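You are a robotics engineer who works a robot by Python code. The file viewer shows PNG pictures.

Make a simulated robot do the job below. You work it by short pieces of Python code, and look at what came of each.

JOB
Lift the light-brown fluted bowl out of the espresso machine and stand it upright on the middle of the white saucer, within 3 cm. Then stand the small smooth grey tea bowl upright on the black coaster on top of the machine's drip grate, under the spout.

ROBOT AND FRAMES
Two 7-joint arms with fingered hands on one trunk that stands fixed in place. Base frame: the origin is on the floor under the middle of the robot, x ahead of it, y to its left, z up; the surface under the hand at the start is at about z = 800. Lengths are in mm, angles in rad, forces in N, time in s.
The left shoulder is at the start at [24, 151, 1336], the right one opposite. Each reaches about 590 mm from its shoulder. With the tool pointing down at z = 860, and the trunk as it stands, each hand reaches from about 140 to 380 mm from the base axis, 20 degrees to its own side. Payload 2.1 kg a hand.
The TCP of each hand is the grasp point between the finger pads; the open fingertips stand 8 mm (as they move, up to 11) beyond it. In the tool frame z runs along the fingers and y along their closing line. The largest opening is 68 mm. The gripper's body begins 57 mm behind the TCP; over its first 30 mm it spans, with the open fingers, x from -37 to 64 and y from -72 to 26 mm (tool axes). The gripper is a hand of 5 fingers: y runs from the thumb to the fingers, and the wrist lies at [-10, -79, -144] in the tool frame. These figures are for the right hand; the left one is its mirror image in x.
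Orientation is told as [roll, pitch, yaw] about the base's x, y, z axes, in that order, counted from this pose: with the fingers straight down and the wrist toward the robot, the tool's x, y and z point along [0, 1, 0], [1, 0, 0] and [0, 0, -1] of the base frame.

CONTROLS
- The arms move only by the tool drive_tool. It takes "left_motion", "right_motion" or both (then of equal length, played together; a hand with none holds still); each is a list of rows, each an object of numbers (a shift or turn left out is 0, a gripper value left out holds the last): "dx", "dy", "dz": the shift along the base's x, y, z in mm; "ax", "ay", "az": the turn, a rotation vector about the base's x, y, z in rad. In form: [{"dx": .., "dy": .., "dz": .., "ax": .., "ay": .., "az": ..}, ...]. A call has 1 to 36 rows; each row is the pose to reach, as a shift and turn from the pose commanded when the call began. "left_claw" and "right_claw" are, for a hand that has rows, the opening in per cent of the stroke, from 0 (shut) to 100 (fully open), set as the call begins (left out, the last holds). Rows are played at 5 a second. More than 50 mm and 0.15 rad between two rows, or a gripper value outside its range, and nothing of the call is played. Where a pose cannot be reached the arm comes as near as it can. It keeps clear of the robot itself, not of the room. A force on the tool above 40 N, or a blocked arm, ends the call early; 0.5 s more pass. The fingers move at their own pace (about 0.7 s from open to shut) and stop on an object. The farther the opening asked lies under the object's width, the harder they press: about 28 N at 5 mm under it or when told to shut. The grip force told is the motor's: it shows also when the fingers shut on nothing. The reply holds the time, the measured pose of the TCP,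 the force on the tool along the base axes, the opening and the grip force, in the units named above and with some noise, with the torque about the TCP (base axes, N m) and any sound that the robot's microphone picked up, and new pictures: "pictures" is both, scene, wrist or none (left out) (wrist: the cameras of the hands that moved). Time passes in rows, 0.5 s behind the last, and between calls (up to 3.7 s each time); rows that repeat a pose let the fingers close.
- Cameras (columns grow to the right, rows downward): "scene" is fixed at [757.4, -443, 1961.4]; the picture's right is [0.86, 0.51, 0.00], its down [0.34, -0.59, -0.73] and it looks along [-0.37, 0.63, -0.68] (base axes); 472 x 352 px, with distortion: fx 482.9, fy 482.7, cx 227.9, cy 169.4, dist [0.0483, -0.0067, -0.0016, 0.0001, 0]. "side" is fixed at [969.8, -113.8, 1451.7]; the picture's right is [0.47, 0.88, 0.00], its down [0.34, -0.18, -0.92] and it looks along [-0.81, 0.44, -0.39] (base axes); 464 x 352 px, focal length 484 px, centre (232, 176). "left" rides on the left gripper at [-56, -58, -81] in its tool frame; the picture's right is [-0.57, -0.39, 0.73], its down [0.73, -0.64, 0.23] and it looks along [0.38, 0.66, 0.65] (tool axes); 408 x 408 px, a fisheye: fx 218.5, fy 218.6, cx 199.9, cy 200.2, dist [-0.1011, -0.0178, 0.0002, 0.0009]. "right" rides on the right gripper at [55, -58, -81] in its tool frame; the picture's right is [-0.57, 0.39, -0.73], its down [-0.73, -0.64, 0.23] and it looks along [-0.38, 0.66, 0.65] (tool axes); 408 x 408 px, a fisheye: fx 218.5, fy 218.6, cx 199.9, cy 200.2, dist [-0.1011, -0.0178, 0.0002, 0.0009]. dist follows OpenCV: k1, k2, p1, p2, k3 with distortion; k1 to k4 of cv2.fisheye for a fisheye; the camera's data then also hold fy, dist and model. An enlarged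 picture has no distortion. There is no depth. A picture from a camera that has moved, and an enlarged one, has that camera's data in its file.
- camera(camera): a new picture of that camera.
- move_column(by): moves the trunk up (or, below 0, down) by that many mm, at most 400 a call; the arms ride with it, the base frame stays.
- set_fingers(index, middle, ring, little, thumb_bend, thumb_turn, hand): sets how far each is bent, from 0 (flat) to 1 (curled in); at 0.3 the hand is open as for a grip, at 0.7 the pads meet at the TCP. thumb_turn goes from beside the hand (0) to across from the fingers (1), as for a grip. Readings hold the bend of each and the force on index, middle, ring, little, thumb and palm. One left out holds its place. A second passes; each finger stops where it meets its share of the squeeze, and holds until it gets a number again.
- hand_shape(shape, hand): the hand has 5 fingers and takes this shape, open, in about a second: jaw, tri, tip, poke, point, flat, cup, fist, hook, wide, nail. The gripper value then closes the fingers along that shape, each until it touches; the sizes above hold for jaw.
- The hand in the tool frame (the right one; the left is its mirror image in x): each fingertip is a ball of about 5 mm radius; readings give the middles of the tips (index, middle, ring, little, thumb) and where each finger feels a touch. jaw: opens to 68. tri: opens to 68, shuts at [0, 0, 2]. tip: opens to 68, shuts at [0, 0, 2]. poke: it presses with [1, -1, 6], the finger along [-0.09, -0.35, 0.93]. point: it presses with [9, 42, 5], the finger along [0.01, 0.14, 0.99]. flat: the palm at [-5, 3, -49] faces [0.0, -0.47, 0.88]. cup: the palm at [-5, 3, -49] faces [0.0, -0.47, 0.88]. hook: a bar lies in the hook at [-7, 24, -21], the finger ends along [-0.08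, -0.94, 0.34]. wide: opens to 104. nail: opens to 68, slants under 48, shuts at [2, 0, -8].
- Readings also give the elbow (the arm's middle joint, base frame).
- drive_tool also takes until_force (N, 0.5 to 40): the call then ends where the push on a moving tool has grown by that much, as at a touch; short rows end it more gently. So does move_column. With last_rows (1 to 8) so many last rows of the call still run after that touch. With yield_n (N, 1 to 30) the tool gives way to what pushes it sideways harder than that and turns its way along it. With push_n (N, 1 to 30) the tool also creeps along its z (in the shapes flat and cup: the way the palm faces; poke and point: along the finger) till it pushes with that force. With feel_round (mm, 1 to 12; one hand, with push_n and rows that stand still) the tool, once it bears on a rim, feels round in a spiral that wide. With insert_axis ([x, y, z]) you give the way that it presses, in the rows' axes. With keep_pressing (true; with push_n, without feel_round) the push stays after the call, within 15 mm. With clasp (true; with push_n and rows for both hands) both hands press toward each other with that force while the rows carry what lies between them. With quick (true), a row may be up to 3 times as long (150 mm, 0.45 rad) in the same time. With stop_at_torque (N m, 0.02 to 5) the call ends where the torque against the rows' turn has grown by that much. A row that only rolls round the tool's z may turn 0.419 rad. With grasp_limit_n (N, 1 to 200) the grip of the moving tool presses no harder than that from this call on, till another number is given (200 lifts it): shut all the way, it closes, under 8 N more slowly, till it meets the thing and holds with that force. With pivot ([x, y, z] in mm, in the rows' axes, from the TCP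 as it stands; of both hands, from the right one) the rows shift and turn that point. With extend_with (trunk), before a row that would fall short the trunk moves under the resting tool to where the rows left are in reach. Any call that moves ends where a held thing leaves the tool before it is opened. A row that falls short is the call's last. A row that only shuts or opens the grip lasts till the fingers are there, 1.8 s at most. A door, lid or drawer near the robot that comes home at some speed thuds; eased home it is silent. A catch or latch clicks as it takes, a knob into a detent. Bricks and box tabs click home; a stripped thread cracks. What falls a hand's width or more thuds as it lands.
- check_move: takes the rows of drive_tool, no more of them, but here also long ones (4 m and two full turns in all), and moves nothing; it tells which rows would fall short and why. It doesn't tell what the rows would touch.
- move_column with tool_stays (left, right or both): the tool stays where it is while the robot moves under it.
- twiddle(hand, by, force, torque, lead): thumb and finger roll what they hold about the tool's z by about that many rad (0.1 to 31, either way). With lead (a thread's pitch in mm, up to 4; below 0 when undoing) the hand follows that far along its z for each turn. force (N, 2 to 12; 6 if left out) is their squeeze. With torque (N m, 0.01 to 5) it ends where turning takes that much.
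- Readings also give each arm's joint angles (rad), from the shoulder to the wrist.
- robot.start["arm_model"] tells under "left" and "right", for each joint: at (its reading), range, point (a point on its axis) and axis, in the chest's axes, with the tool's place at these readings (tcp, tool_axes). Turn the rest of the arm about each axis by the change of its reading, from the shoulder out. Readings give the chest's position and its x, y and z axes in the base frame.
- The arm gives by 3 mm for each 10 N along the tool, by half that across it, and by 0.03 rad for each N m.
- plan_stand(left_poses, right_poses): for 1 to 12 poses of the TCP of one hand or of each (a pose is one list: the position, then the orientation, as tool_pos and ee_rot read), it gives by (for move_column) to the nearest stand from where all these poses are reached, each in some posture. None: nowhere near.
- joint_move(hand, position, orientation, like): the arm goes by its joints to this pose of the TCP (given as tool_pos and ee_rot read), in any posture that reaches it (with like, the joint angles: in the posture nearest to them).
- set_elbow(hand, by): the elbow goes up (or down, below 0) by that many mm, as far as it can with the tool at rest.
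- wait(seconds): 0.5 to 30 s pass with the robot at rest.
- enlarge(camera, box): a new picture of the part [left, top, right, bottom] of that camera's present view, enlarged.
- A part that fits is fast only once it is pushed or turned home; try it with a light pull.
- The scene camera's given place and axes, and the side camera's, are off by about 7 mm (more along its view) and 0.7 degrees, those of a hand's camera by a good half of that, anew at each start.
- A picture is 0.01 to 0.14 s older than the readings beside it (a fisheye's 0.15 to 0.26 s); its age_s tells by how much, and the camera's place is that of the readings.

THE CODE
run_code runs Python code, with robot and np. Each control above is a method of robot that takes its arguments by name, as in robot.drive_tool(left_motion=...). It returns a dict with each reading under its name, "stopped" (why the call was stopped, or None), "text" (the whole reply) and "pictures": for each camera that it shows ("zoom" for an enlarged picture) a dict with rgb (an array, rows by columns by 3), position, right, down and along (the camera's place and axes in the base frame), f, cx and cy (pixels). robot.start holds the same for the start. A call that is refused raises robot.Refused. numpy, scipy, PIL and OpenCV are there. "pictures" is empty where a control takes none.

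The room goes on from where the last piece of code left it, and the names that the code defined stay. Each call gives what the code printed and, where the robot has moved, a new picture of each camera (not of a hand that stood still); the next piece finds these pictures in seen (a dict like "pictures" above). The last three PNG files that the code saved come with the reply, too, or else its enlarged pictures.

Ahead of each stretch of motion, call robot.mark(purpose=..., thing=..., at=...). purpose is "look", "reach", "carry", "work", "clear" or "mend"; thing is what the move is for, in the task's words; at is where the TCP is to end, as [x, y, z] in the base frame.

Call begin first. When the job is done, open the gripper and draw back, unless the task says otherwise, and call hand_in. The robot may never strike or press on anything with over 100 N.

Request:
begin()

```text
The code runs in /workdir/runs/start0.
t: 0.0
left_tool_pos: [269.1, 317.6, 1315.0]
left_ee_rot: [-0.001, 0.002, 0.001]
left_wrist_force: [-0.3, 0.2, -0.6]
left_ft_torque: [-0.02, 0.01, -0.01]
left_opening: 67.4
left_gripper_force: 0.0
left_shape: jaw
left_bend: [0.3, 0.3, 0.3, 0.3, 0.3, 0.97]
left_finger forces: [0.1, 0.1, 0.0, 0.1, 0.0, 0.0]
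left_fingertips: [[-3.0, 38.1, 2.4], [7.3, 39.1, 3.0], [17.9, 39.4, 0.1], [27.8, 36.8, -13.0], [0.3, -38.4, 0.7]]
left_joint angles: [0.234, 1.384, 0.569, 2.014, 1.471, -1.761, 0.344]
left_elbow: [49.7, 368.4, 1312.1]
right_tool_pos: [418.5, 4.8, 1335.3]
right_ee_rot: [-0.001, 0.0, 0.0]
right_wrist_force: [-0.4, -1.0, -0.2]
right_ft_torque: [0.02, 0.0, 0.0]
right_opening: 67.7
right_gripper_force: 0.0
right_shape: jaw
right_bend: [0.3, 0.3, 0.3, 0.3, 0.3, 0.97]
right_finger forces: [0.0, 0.1, 0.0, 0.0, 0.0, 0.0]
right_fingertips: [[3.5, 37.2, 2.1], [-7.1, 38.6, 2.9], [-18.0, 38.9, 0.1], [-28.0, 36.4, -11.2], [-0.1, -38.4, 0.6]]
right_joint angles: [1.85, 0.173, -1.274, 1.237, -2.005, 1.646, -2.15]
right_elbow: [233.8, -164.4, 1402.1]
trunk travel left (down, up): [-575.0, 329.0]
chest position: [8.4, 2.5, 1336.7]
chest axes: [[0.9998, 0.0004, -0.0212], [-0.0004, 1.0, -0.002], [0.0212, 0.002, 0.9998]]
at 0 s; pictures: scene, right, left, side
```

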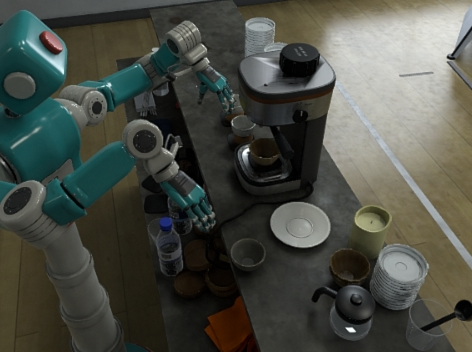

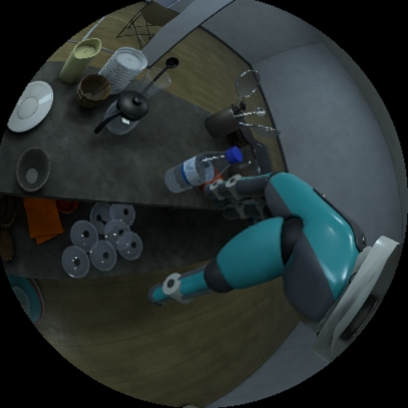

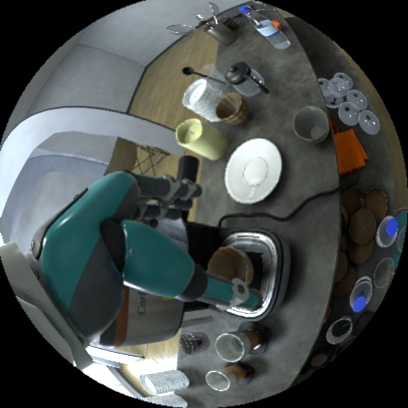

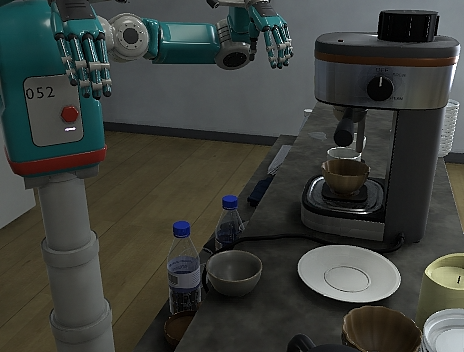

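```python
import numpy as np, cv2, json
from PIL import Image
print(robot.start.keys())
for k,v in robot.start['pictures'].items():
    print(k,{a:b for a,b in v.items() if a!='rgb'})
print(json.dumps(robot.start['arm_model'],default=lambda x:np.array(x).tolist()))
z1=robot.enlarge(camera='side',box=[280,90,440,250])
z2=robot.enlarge(camera='scene',box=[210,90,330,210])
z3=robot.enlarge(camera='scene',box=[200,170,340,290])
for z in (z1,z2,z3): print({a:(b if a!='rgb' else b.shape) for a,b in z['pictures']['zoom'].items()})
```

```text
dict_keys(['stopped', 'text', 't', 'left_tool_pos', 'left_ee_rot', 'left_wrist_force', 'left_ft_torque', 'left_opening', 'left_gripper_force', 'left_shape', 'left_bend', 'left_finger forces', 'left_fingertips', 'left_joint angles', 'left_elbow', 'right_tool_pos', 'right_ee_rot', 'right_wrist_force', 'right_ft_torque', 'right_opening', 'right_gripper_force', 'right_shape', 'right_bend', 'right_finger forces', 'right_fingertips', 'right_joint angles', 'right_elbow', 'trunk travel left (down, up)', 'chest position', 'chest axes', 'pictures', 'arm_model'])
scene {'position': array([ 757.4, -443. , 1961.4]), 'right': array([0.8631, 0.505 , 0.    ]), 'down': array([ 0.344 , -0.588 , -0.7321]), 'along': array([-0.3697,  0.6319, -0.6812]), 'f': 482.9, 'cx': 227.9, 'cy': 169.4, 'fy': 482.7, 'dist': array([ 0.0483, -0.0067, -0.0016,  0.0001,  0.    ]), 'model': 'radial', 'age_s': 0.103}
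right {'position': array([ 361.2,   60.3, 1418. ]), 'right': array([ 0.3891, -0.5639,  0.7285]), 'down': array([-0.6396, -0.7345, -0.2269]), 'along': array([ 0.6629, -0.3777, -0.6464]), 'f': 218.5, 'cx': 199.9, 'cy': 200.2, 'fy': 218.6, 'dist': array([-0.1011, -0.0178,  0.0002,  0.0009]), 'model': 'fisheye', 'age_s': 0.25}
left {'position': array([ 211.7,  262.7, 1395.4]), 'right': array([-0.3882, -0.5679, -0.7258]), 'down': array([-0.6399,  0.7329, -0.2311]), 'along': array([ 0.6631,  0.3747, -0.6479]), 'f': 218.5, 'cx': 199.9, 'cy': 200.2, 'fy': 218.6, 'dist': array([-0.1011, -0.0178,  0.0002,  0.0009]), 'model': 'fisheye', 'age_s': 0.191}
side {'position': array([ 969.8, -113.8, 1451.7]), 'right': array([0.4729, 0.8811, 0.    ]), 'down': array([ 0.3401, -0.1825, -0.9225]), 'along': array([-0.8128,  0.4362, -0.386 ]), 'f': 483.6, 'cx': 232.0, 'cy': 176.0, 'age_s': 0.059}
{"left": {"at": [0.2344, 1.38474, 0.56933, 2.01394, 1.47114, -1.76086, 0.34366], "range": [[-1.15192, 2.96706], [-0.40143, 2.56563], [-2.56563, 2.56563], [0.03491, 2.51327], [-2.86234, 2.86234], [-2.00713, 2.00713], [-3.00197, 3.00197]], "point": [[15.3, 89.0, 0.4], [15.3, 148.2, 0.5], [18.1, 212.6, -11.2], [42.4, 365.4, -20.2], [90.2, 367.5, 29.9], [173.5, 321.9, 128.8], [207.6, 322.1, 85.6]], "axis": [[0.0, -1.0, -0.002], [0.9718, -0.0004, 0.2357], [-0.0436, -0.9831, 0.1778], [0.719, -0.1544, -0.6777], [-0.608, 0.3327, -0.7209], [-0.2636, -0.941, -0.212], [-0.6205, -0.0028, 0.7842]], "slides": [false, false, false, false, false, false, false], "tcp": [256.1, 312.5, -13.2], "tool_axes": [[-0.0006, 1.0, 0.0031], [0.9997, 0.0005, 0.0236], [0.0236, 0.0031, -0.9997]]}, "right": {"at": [1.84935, 0.17261, -1.27374, 1.23831, -2.00538, 1.64619, -2.15007], "range": [[-1.15192, 2.96706], [-0.40143, 2.56563], [-2.56563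, 2.56563], [0.03491, 2.51327], [-2.86234, 2.86234], [-2.00713, 2.00713], [-3.00197, 3.00197]], "point": [[15.3, -94.3, 0.0], [15.3, -153.5, -0.1], [77.3, -164.8, 17.8], [223.9, -167.3, 68.0], [270.5, -125.4, 97.7], [322.7, -11.1, 152.5], [356.9, -11.0, 109.4]], "axis": [[0.0, -1.0, -0.002], [0.2783, 0.0019, -0.9605], [0.9462, -0.1722, 0.2738], [-0.3144, -0.2902, 0.9039], [0.3809, 0.8336, 0.4001], [-0.6563, 0.5486, -0.518], [0.6207, 0.0023, -0.7841]], "slides": [false, false, false, false, false, false, false], "tcp": [405.4, -0.8, 10.7], "tool_axes": [[-0.0003, 1.0, 0.0027], [0.9997, 0.0003, 0.0239], [0.0239, 0.0027, -0.9997]]}}
{'position': array([ 969.8, -113.8, 1451.7]), 'right': array([0.4729, 0.8811, 0.    ]), 'down': array([ 0.3401, -0.1825, -0.9225]), 'along': array([-0.8128,  0.4362, -0.386 ]), 'f': 1063.8, 'cx': -46.4, 'cy': 189.2, 'age_s': 0.059, 'rgb': (352, 464, 3)}
{'position': array([ 757.4, -443. , 1961.4]), 'right': array([0.8631, 0.505 , 0.    ]), 'down': array([ 0.344 , -0.588 , -0.7321]), 'along': array([-0.3697,  0.6319, -0.6812]), 'f': 1413.0, 'cx': 113.0, 'cy': 231.8, 'age_s': 0.103, 'rgb': (351, 472, 3)}
{'position': array([ 757.4, -443. , 1961.4]), 'right': array([0.8631, 0.505 , 0.    ]), 'down': array([ 0.344 , -0.588 , -0.7321]), 'along': array([-0.3697,  0.6319, -0.6812]), 'f': 1413.9, 'cx': 113.0, 'cy': -1.8, 'age_s': 0.103, 'rgb': (351, 472, 3)}
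at 0 s; pictures: 002_zoom.png, 003_zoom.png, 004_zoom.png
```

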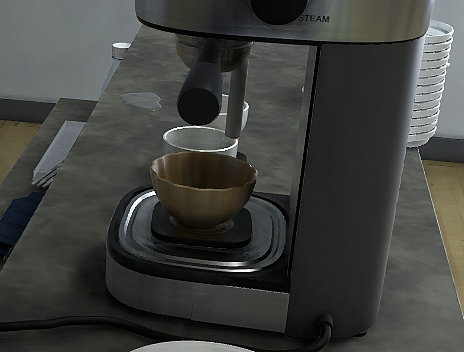

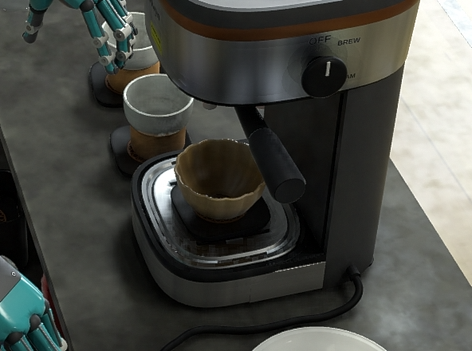

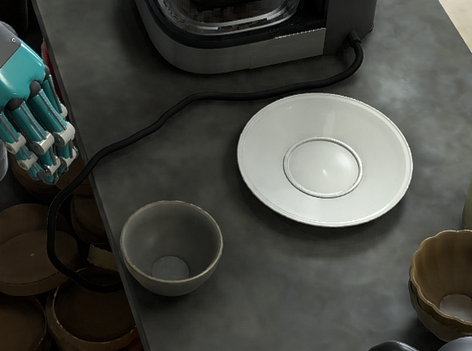

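```python
import os
def ray(c,u,v):
    fx=c['f'];fy=c.get('fy',fx)
    m=c.get('model')
    if m=='fisheye':
        K=np.array([[fx,0,c['cx']],[0,fy,c['cy']],[0,0,1]])
        xd=(u-c['cx'])/fx; yd=(v-c['cy'])/fy
        td=np.hypot(xd,yd); k=c['dist']; t=td
        for _ in range(50):
            f=t*(1+k[0]*t**2+k[1]*t**4+k[2]*t**6+k[3]*t**8)-td
            df=1+3*k[0]*t**2+5*k[1]*t**4+7*k[2]*t**6+9*k[3]*t**8
            t-=f/df
        s=np.sin(t)/max(td,1e-9)
        d=np.array([xd*s,yd*s,np.cos(t)])
    elif m=='radial':
        K=np.array([[fx,0,c['cx']],[0,fy,c['cy']],[0,0,1]])
        p=cv2.undistortPoints(np.array([[[u,v]]],float),K,np.array(c['dist'],float))[0,0]
        d=np.array([p[0],p[1],1.])
    else:
        d=np.array([(u-c['cx'])/fx,(v-c['cy'])/fy,1.])
    R=np.array([c['right'],c['down'],c['along']]).T
    d=R@d
    return np.array(c['position'],float),d/np.linalg.norm(d)
def proj(c,P):
    P=np.atleast_2d(np.array(P,float))
    R=np.array([c['right'],c['down'],c['along']])
    q=(P-np.array(c['position']))@R.T
    fx=c['f'];fy=c.get('fy',fx);m=c.get('model')
    if m=='fisheye':
        r=np.hypot(q[:,0],q[:,1]);t=np.arctan2(r,q[:,2]);k=c['dist']
        td=t*(1+k[0]*t**2+k[1]*t**4+k[2]*t**6+k[3]*t**8)
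        x=q[:,0]/r*td;y=q[:,1]/r*td
    else:
        x=q[:,0]/q[:,2];y=q[:,1]/q[:,2]
        if m=='radial':
            k1,k2,p1,p2,k3=c['dist'];r2=x*x+y*y;s=1+k1*r2+k2*r2**2+k3*r2**3
            x,y=x*s+2*p1*x*y+p2*(r2+2*x*x),y*s+p1*(r2+2*y*y)+2*p2*x*y
    return np.stack([fx*x+c['cx'],fy*y+c['cy']],1)
def tri(*obs):
    A=np.zeros((3,3));b=np.zeros(3);rs=[]
    for c,u,v in obs:
        o,d=ray(c,u,v);M=np.eye(3)-np.outer(d,d);A+=M;b+=M@o;rs.append((o,M))
    p=np.linalg.solve(A,b)
    return p.round(1),[round(np.linalg.norm(M@(p-o)),1) for o,M in rs]
def onz(c,u,v,z):
    o,d=ray(c,u,v);return (o+d*(z-o[2])/d[2]).round(1)
def zoom(cam,box):
    return robot.enlarge(camera=cam,box=box)['pictures']['zoom']
def show(c,name,s=2,gain=1.0,gamma=1.0,grid=True,pts=None):
    im=c['rgb'].astype(float)/255
    im=(np.clip(im*gain,0,1)**gamma*255).astype(np.uint8)
    im=cv2.resize(im,None,fx=s,fy=s,interpolation=cv2.INTER_CUBIC)
    if grid:
        for u in range(0,c['rgb'].shape[1],50):
            cv2.line(im,(int((u+.5)*s),0),(int((u+.5)*s),8),(255,255,0),1);cv2.putText(im,str(u),(int(u*s)+2,20),0,0.4,(255,255,0),1)
        for v in range(0,c['rgb'].shape[0],50):
            cv2.line(im,(0,int((v+.5)*s)),(8,int((v+.5)*s)),(255,255,0),1);cv2.putText(im,str(v),(10,int(v*s)+4),0,0.4,(255,255,0),1)
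    if pts is not None:
        for P,col in pts:
            for u,v in proj(c,P):
                if abs(u)<5000 and abs(v)<5000: cv2.circle(im,(int(round((u+.5)*s-.5)),int(round((v+.5)*s-.5))),1,col,-1)
    Image.fromarray(im).save(name)
S0=robot.start['pictures']
A=zoom('side',[305,125,395,215]);B=zoom('scene',[228,115,308,195]);C=zoom('left',[190,215,300,325])
show(A,'a.png',gamma=0.7);show(B,'b.png',gamma=0.7);show(C,'c.png',gamma=0.7)
for c in (A,B,C):print({a:(b if a!='rgb' else b.shape) for a,b in c.items()})
```

```text
{'position': array([ 969.8, -113.8, 1451.7]), 'right': array([0.4729, 0.8811, 0.    ]), 'down': array([ 0.3401, -0.1825, -0.9225]), 'along': array([-0.8128,  0.4362, -0.386 ]), 'f': 1891.2, 'cx': -229.5, 'cy': 199.5, 'age_s': 0.059, 'rgb': (352, 464, 3)}
{'position': array([ 757.4, -443. , 1961.4]), 'right': array([0.8631, 0.505 , 0.    ]), 'down': array([ 0.344 , -0.588 , -0.7321]), 'along': array([-0.3697,  0.6319, -0.6812]), 'f': 2119.5, 'cx': 60.1, 'cy': 238.4, 'age_s': 0.103, 'rgb': (351, 472, 3)}
{'position': array([ 211.7,  262.7, 1395.4]), 'right': array([-0.3882, -0.5679, -0.7258]), 'down': array([-0.6399,  0.7329, -0.2311]), 'along': array([ 0.6631,  0.3747, -0.6479]), 'f': 571.6, 'cx': 39.9, 'cy': -38.9, 'age_s': 0.191, 'rgb': (408, 408, 3)}
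at 0 s; pictures: a.png, b.png, c.png
```

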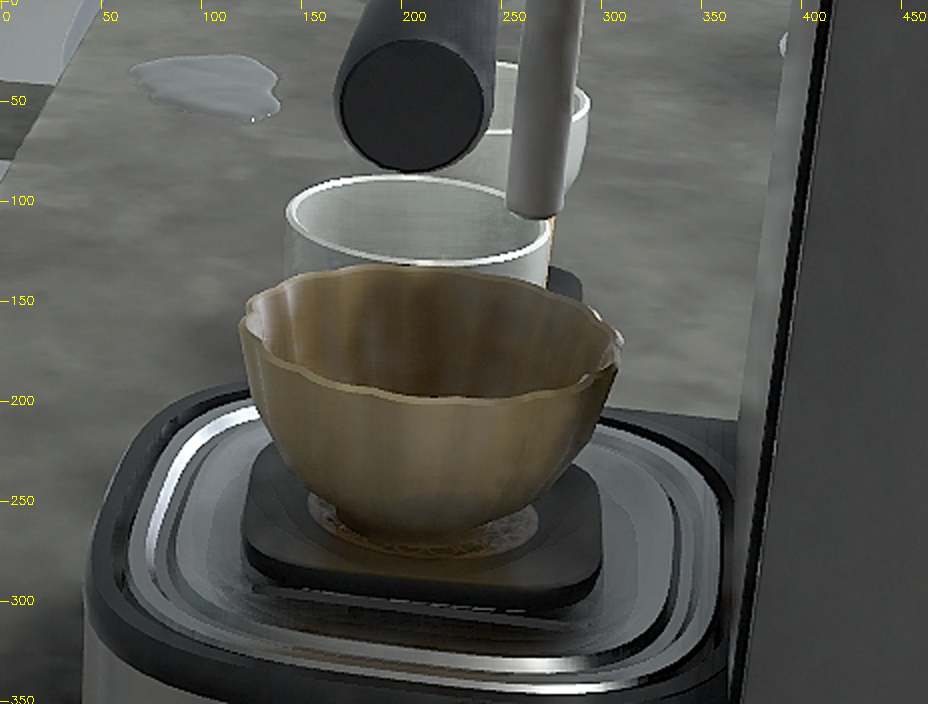

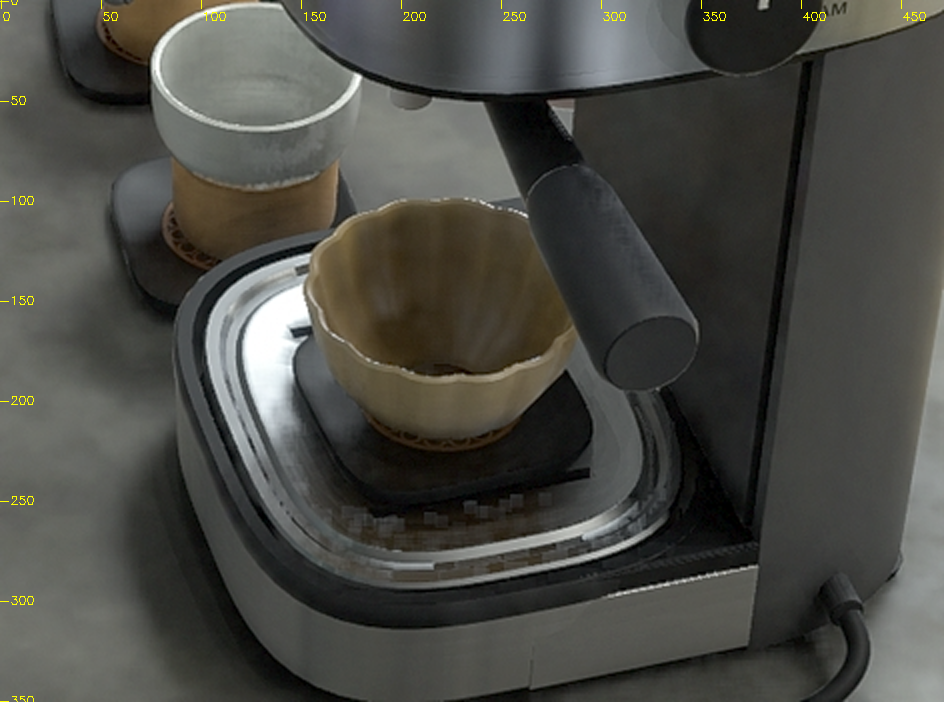

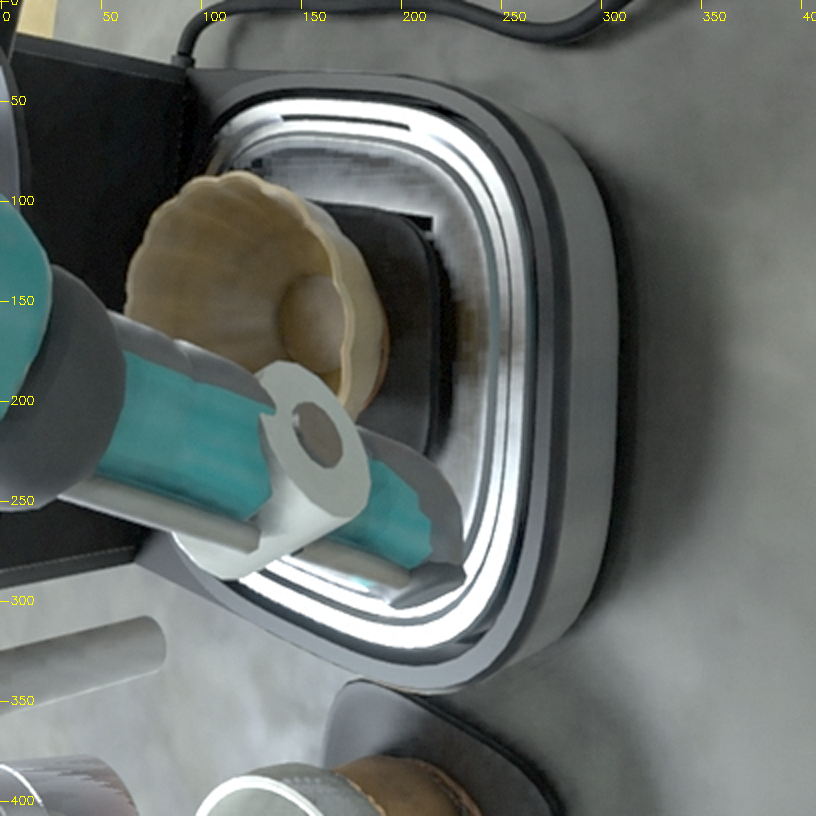

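```python
from scipy.optimize import least_squares
def circ(c,r,n=90):
    t=np.linspace(0,2*np.pi,n,endpoint=False)
    return np.stack([c[0]+r*np.cos(t),c[1]+r*np.sin(t),np.full(n,c[2])],1)
def fitcirc(obs,x0):
    def res(x):
        out=[]
        for c,pts in obs:
            for u,v in pts:
                o,d=ray(c,u,v)
                uv=proj(c,circ(x[:3],x[3],720))
                dd=np.hypot(uv[:,0]-u,uv[:,1]-v); i=dd.argmin()
                t=uv[(i+1)%720]-uv[i-1];t/=np.linalg.norm(t)
                e=np.array([u,v])-uv[i]
                out.append((t[0]*e[1]-t[1]*e[0])/c['f']*np.linalg.norm(x[:3]-o))
        return np.array(out)
    r=least_squares(res,np.array(x0,float),diff_step=1e-4)
    return r.x.round(1),np.sqrt(np.mean(r.fun**2)).round(2)
print('bowl centre',tri((A,215,167),(B,222,144),(C,118,160)))
print('handle end',tri((A,205.5,52.5),(B,325.5,176)))
print('wand tip',tri((A,267,105),(B,205,50),(C,78,321)))
pa=np.array([(240,325),(255,295),(300,277),(370,266),(450,270),(540,286),(595,308),(622,338),(612,368),(550,396),(480,403),(400,398),(330,385),(270,357)])/2
pb=np.array([(304,283),(315,247),(345,222),(385,205),(440,198),(490,204),(520,214),(570,335),(535,363),(490,378),(420,381),(365,366),(325,335)])/2
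pc=np.array([(127,290),(140,240),(165,200),(205,177),(245,172),(290,200),(325,245),(345,300),(353,350),(345,395)])/2
print(fitcirc([(A,pa),(B,pb),(C,pc)],[440,330,1180,40]))
print(fitcirc([(A,pa),(B,pb)],[440,330,1180,40]))
print(fitcirc([(A,pa),(C,pc)],[440,330,1180,40]))
D=zoom('side',[195,235,275,305]);E=zoom('scene',[220,228,280,280]);F=zoom('right',[5,140,65,200]);G=zoom('left',[280,95,340,155])
show(D,'a.png',gamma=0.7);show(E,'b.png',gamma=0.7);show(F,'c.png',gamma=0.6)
```

```text
bowl centre (array([ 344.3,  453.6, 1122.3]), [np.float64(4.3), np.float64(3.5), np.float64(7.7)])
handle end (array([ 456.4,  345.5, 1231. ]), [np.float64(0.3), np.float64(0.3)])
wand tip (array([ 291.8,  532.4, 1121.8]), [np.float64(4.9), np.float64(3.0), np.float64(7.8)])
(array([ 342.5,  454.4, 1123.6,   44.2]), np.float64(3.02))
(array([ 347.2,  454.2, 1126.8,   43.3]), np.float64(0.52))
(array([ 339.6,  454.8, 1123.8,   46. ]), np.float64(3.0))
at 0 s; pictures: a.png, b.png, c.png
```

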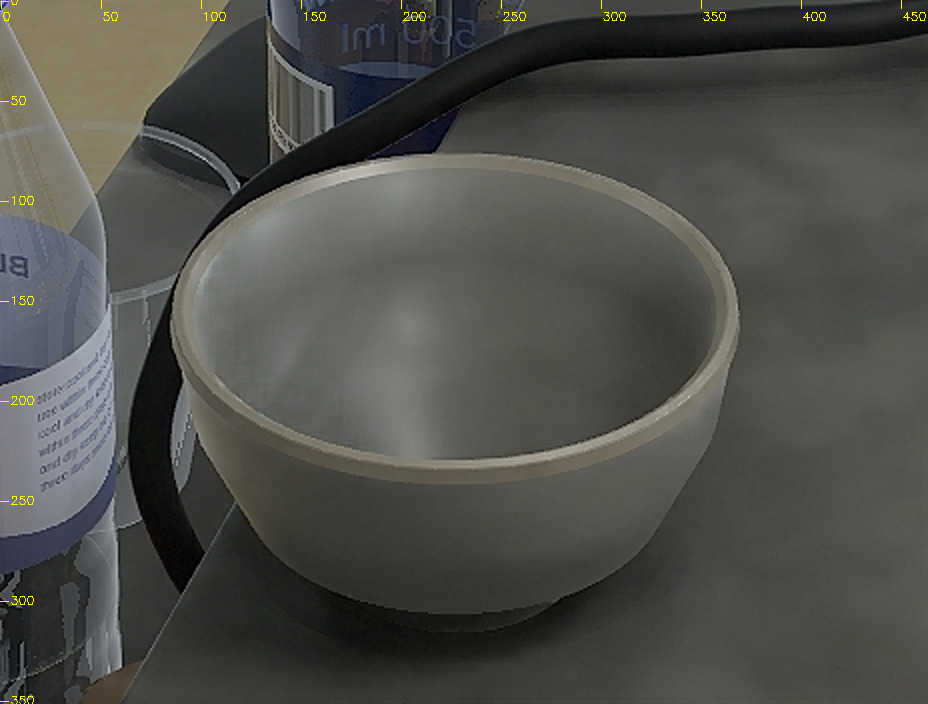

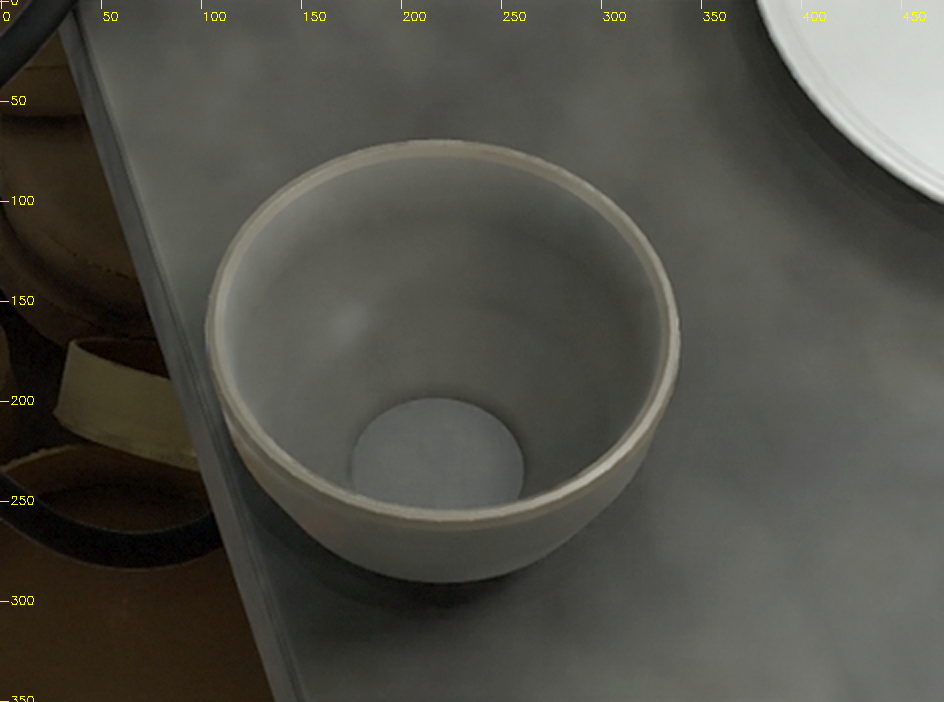

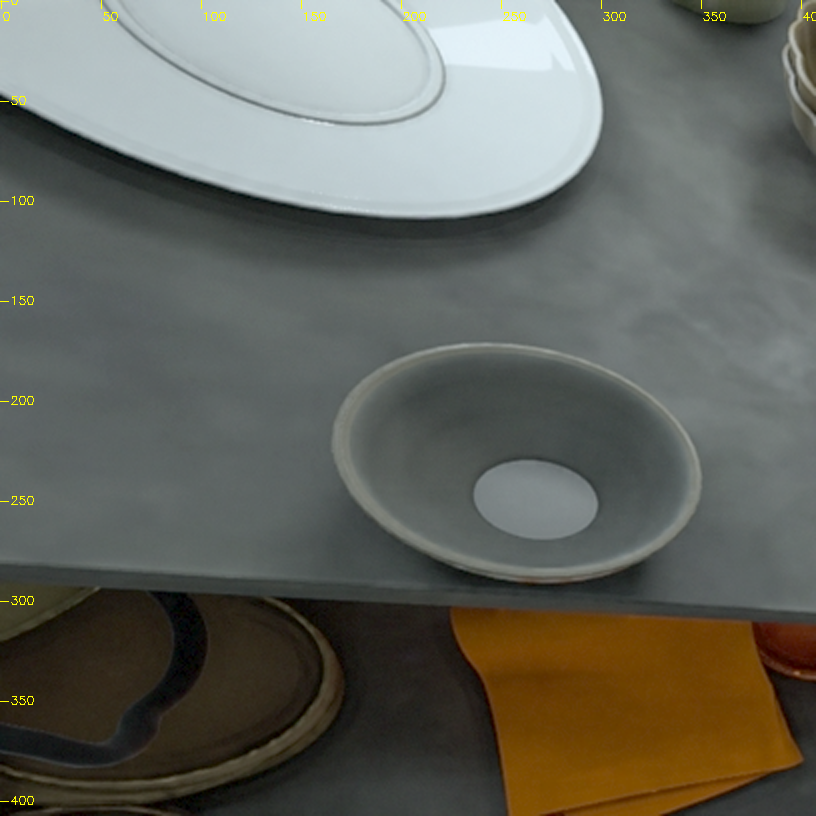

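```python
pd=np.array([(171,315),(190,250),(250,200),(350,164),(460,153),(570,167),(660,203),(720,257),(739,320),(715,385),(640,440),(540,467),(440,472),(330,455),(240,414),(190,367)])/2
pe=np.array([(206,335),(222,255),(275,190),(350,151),(435,139),(530,155),(610,200),(665,270),(680,345),(660,415),(600,478),(520,513),(440,522),(350,505),(275,462),(225,402)])/2
pf=np.array([(332,440),(350,393),(410,355),(490,343),(580,358),(655,398),(701,475),(680,530),(620,567),(540,578),(450,562),(370,513)])/2
print(fitcirc([(D,pd),(E,pe)],[420,130,1070,40]))
print(fitcirc([(D,pd),(E,pe),(F,pf)],[420,130,1070,40]))
print(fitcirc([(D,pd),(F,pf)],[420,130,1070,40]))
H=zoom('side',[290,230,410,320]);I=zoom('scene',[262,195,340,255]);
show(H,'a.png');show(I,'b.png');show(G,'c.png',gamma=0.8)
```

```text
(array([ 452.1,  168.5, 1066.8,   40.5]), np.float64(0.58))
(array([ 452.7,  164. , 1068.3,   39.7]), np.float64(2.51))
(array([ 452.4,  163.4, 1067. ,   39.8]), np.float64(2.11))
at 0 s; pictures: a.png, b.png, c.png
```

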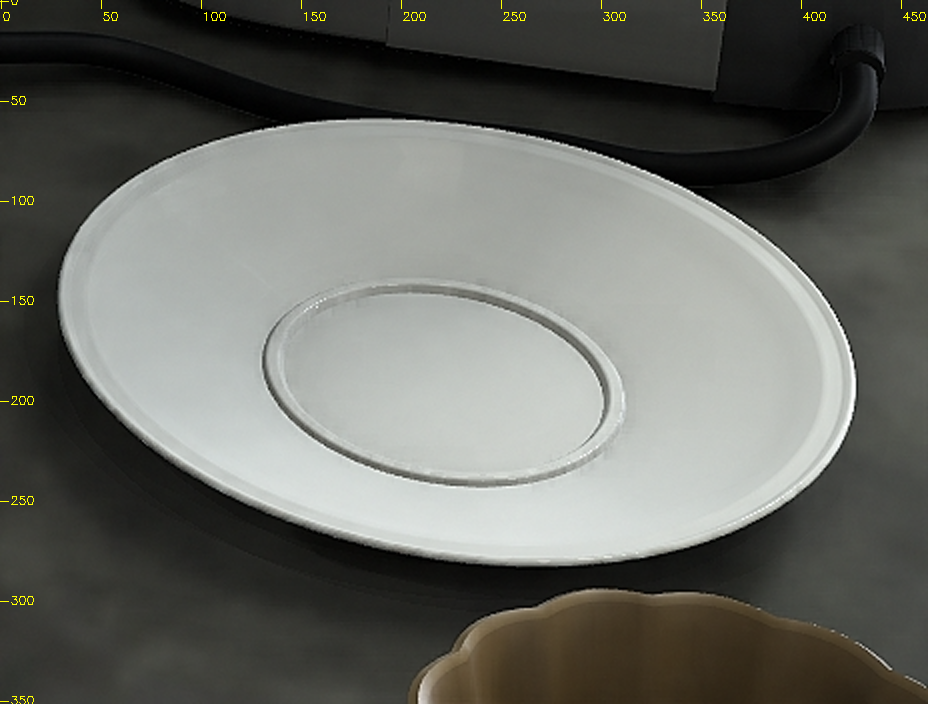

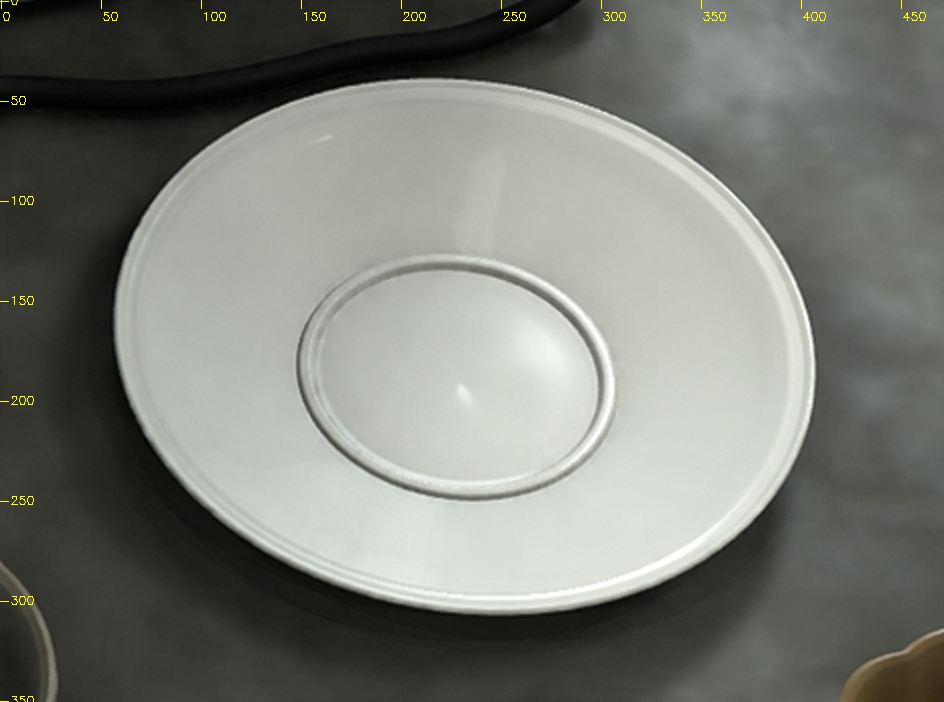

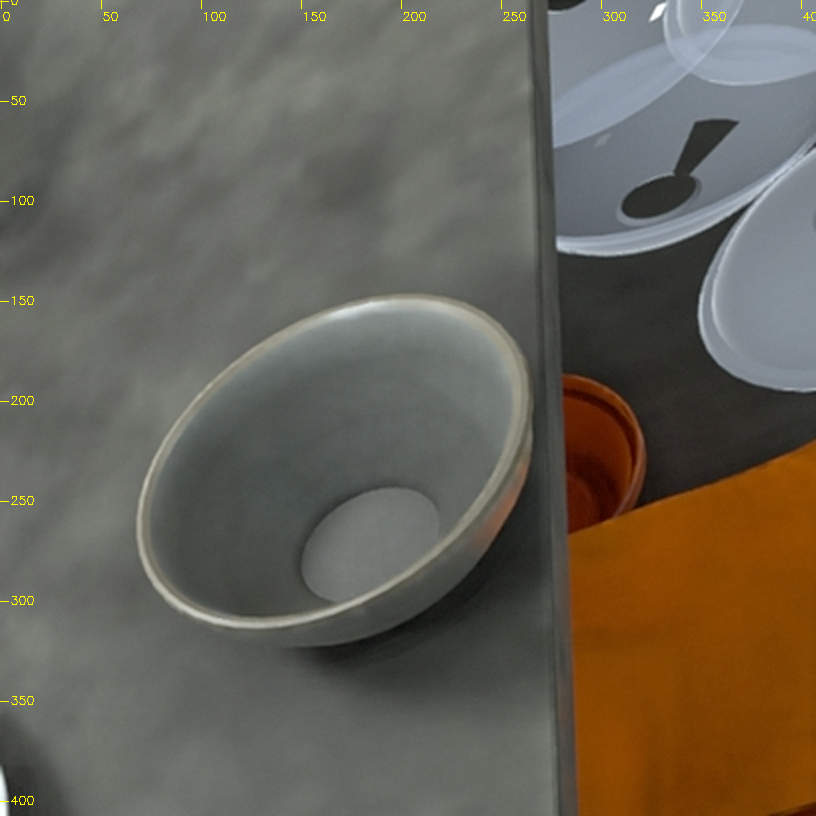

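```python
ph=np.array([(58,295),(85,220),(160,160),(270,126),(390,119),(520,131),(650,168),(760,225),(830,295),(856,380),(825,465),(740,525),(620,562),(500,566),(370,545),(240,498),(130,425),(75,355)])/2
pi=np.array([(114,320),(135,230),(200,150),(300,98),(430,78),(560,98),(680,155),(770,240),(815,365),(790,470),(710,560),(600,605),(500,615),(380,597),(260,545),(165,455)])/2
pg=np.array([(137,525),(160,450),(220,375),(300,320),(400,294),(480,310),(525,370),(525,440),(480,515),(400,582),(320,617),(250,629),(175,605)])/2
print('saucer rim',fitcirc([(H,ph),(I,pi)],[500,300,1040,70]))
ph2=np.array([(264,360),(290,312),(350,286),(430,279),(510,293),(580,330),(620,385),(610,440),(550,475),(470,485),(380,468),(300,422)])/2
pi2=np.array([(298,360),(320,300),(380,263),(450,254),(530,272),(590,315),(616,380),(595,445),(540,485),(470,499),(390,483),(325,435)])/2
print('saucer ring',fitcirc([(H,ph2),(I,pi2)],[500,300,1030,30]))
print('grey',fitcirc([(D,pd),(E,pe),(F,pf),(G,pg)],[420,130,1070,40]))
print('grey hands',fitcirc([(F,pf),(G,pg)],[420,130,1070,40]))
J=zoom('side',[300,20,464,180]);K=zoom('scene',[215,30,345,200]);L=zoom('left',[80,200,300,408])
show(J,'a.png',gamma=0.7);show(K,'b.png',gamma=0.7);show(L,'c.png',gamma=0.8)
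```

```text
saucer rim (array([ 514.7,  327.3, 1044. ,   74.6]), np.float64(0.68))
saucer ring (array([ 514. ,  328. , 1030.2,   34.2]), np.float64(0.53))
grey (array([ 450.6,  164.7, 1064.6,   40. ]), np.float64(3.86))
grey hands (array([ 452.6,  163.7, 1057.4,   40.9]), np.float64(2.75))
at 0 s; pictures: a.png, b.png, c.png
```

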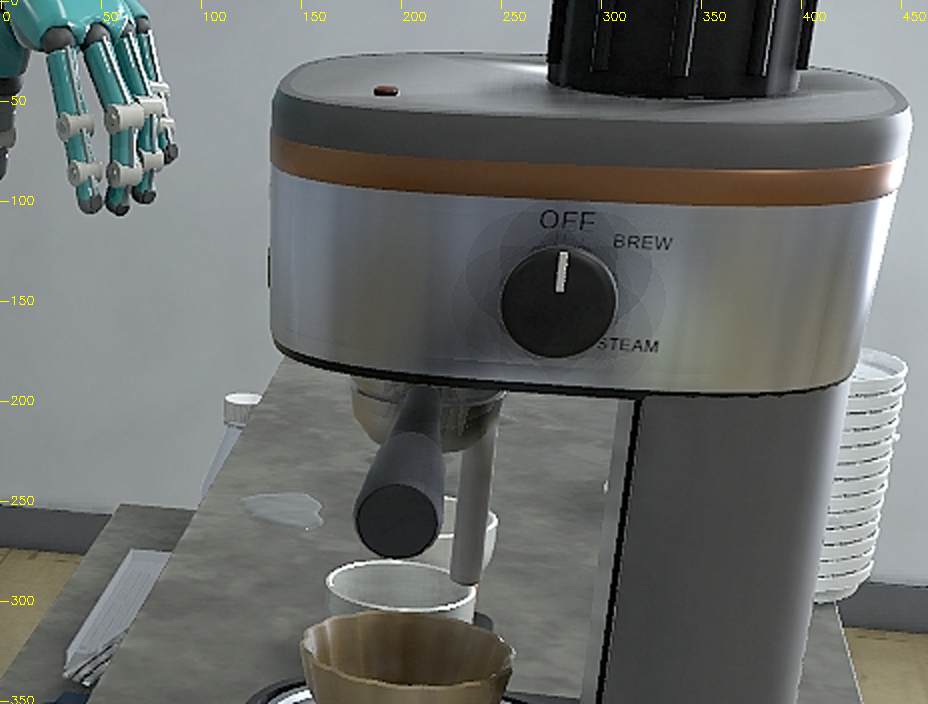

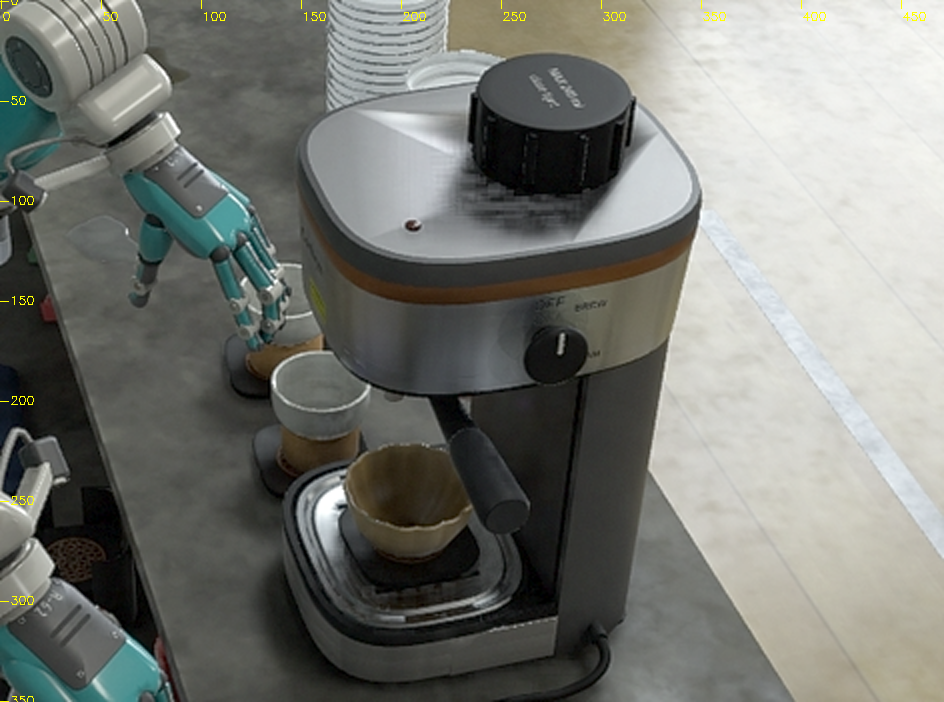

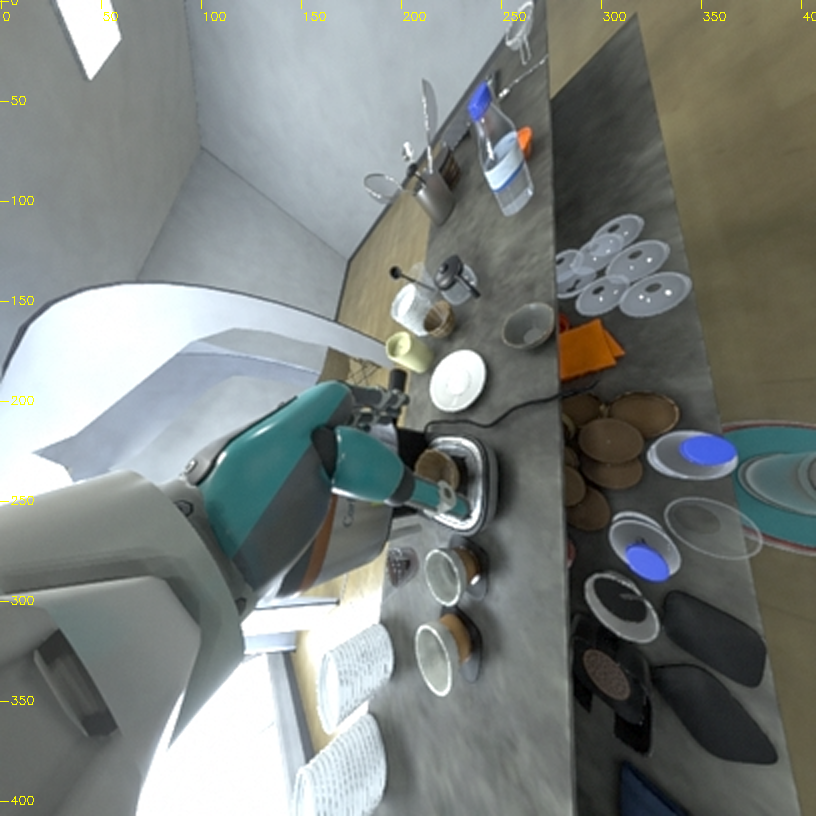

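```python
from scipy.spatial.transform import Rotation as Rot
R0=np.array([[0,1,0],[1,0,0],[0,0,-1.]]).T
def Rtool(rpy): return Rot.from_euler('xyz',rpy).as_matrix()@R0
def rpy_of(R): return Rot.from_matrix(R@R0.T).as_euler('xyz')
def tips(r,h):
    return np.array(r[h+'_tool_pos'])+np.array(r[h+'_fingertips'])@Rtool(r[h+'_ee_rot']).T
TL=tips(robot.start,'left');TR=tips(robot.start,'right')
for cam in ('side','scene'):
    print(cam,proj(S0[cam],TL).round(1),proj(S0[cam],TR).round(1))
M1=zoom('side',[235,15,305,75]);M2=zoom('side',[55,50,125,110]);M3=zoom('scene',[185,70,255,122]);M4=zoom('scene',[160,190,230,242])
show(M1,'a.png',gamma=0.7,pts=[(TL,(255,0,0))]);show(M2,'b.png',gamma=0.7,pts=[(TR,(255,0,0))]);show(M3,'c.png',gamma=0.7,pts=[(TL,(255,0,0))])
print(proj(M1,TL)*2,proj(M2,TR)*2,proj(M3,TL)*2,proj(M4,TR)*2)
```

```text
side [[271.8  67.3]
 [277.5  67.2]
 [283.2  64.9]
 [287.7  56. ]
 [249.7  59.1]] [[105.2  93.8]
 [ 95.6  95.9]
 [ 84.9  94.5]
 [ 73.3  84.2]
 [ 85.6  80.1]]
scene [[225.2 113.7]
 [227.9 111.7]
 [230.4 108.3]
 [231.6 101. ]
 [197.4 102.3]] [[208.9 222.5]
 [206.3 227.3]
 [202.9 230.6]
 [198.1 229.6]
 [171.3 206.8]]
[[485.33426541 613.55646913]
 [552.13579921 612.85902234]
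 [618.33076555 585.70017229]
 [671.38294441 481.5959526 ]
 [225.83841709 518.0146038 ]] [[642.351446   514.48772636]
 [530.1926244  539.02750208]
 [404.72081712 522.08124464]
 [267.97080306 401.59741958]
 [412.19114506 353.30257152]] [[542.66023319 587.91630228]
 [578.94587898 561.03572899]
 [612.22033884 515.38013885]
 [628.7594537  417.23477389]
 [167.67663041 434.87986712]] [[658.94220169 438.72526767]
 [623.83687204 502.65591805]
 [578.40057162 547.10877057]
 [513.91434321 533.94947228]
 [151.99183757 226.23639148]]
at 0 s; pictures: a.png, b.png, c.png
```

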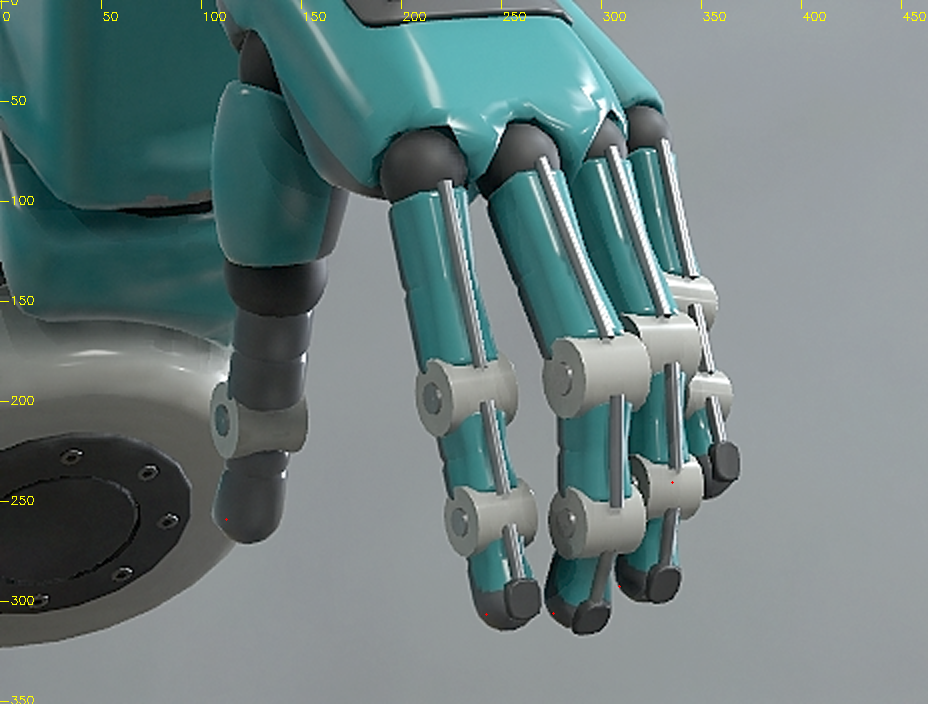

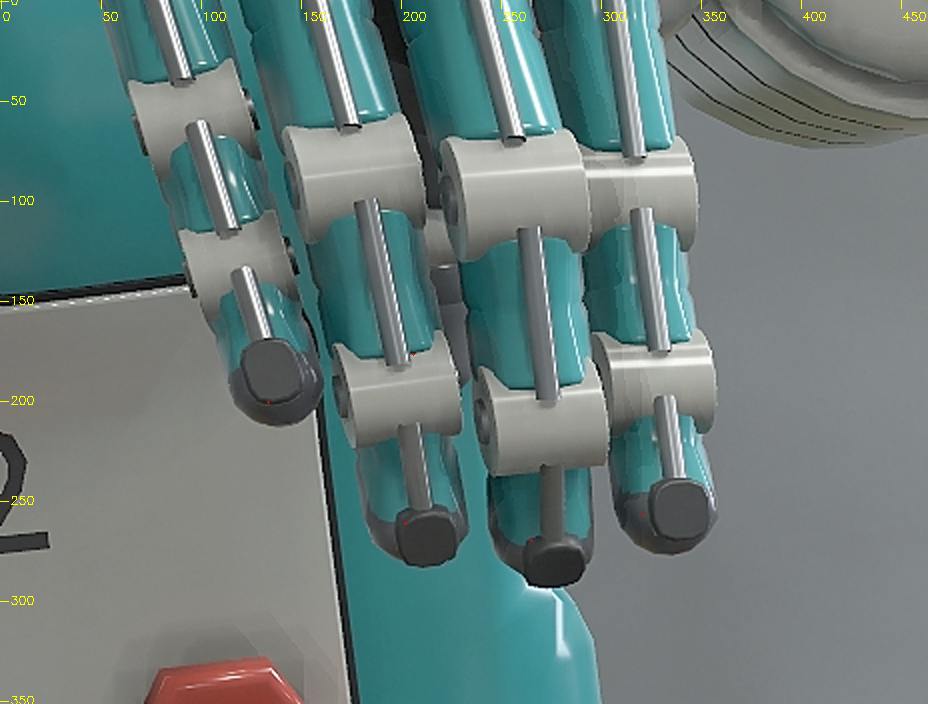

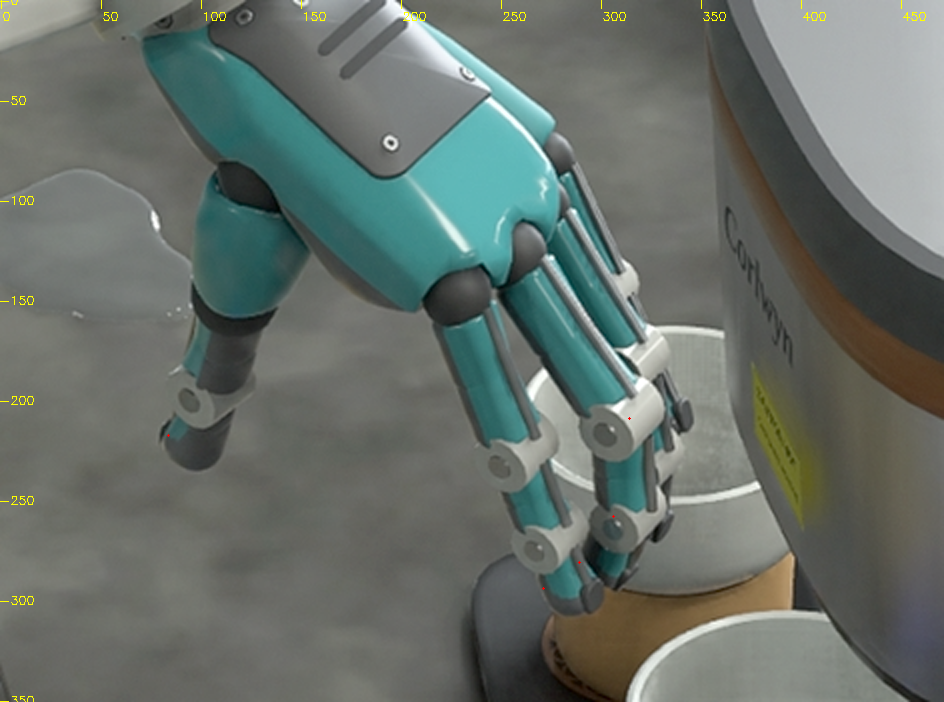

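```python
N1=zoom('side',[320,90,400,150]);N2=zoom('left',[150,270,260,380])
show(M4,'a.png',gamma=0.7,pts=[(TR,(255,0,0))]);show(N1,'b.png',gamma=0.55);show(N2,'c.png',gamma=0.7)
```

```text
at 0 s; pictures: a.png, b.png, c.png
```

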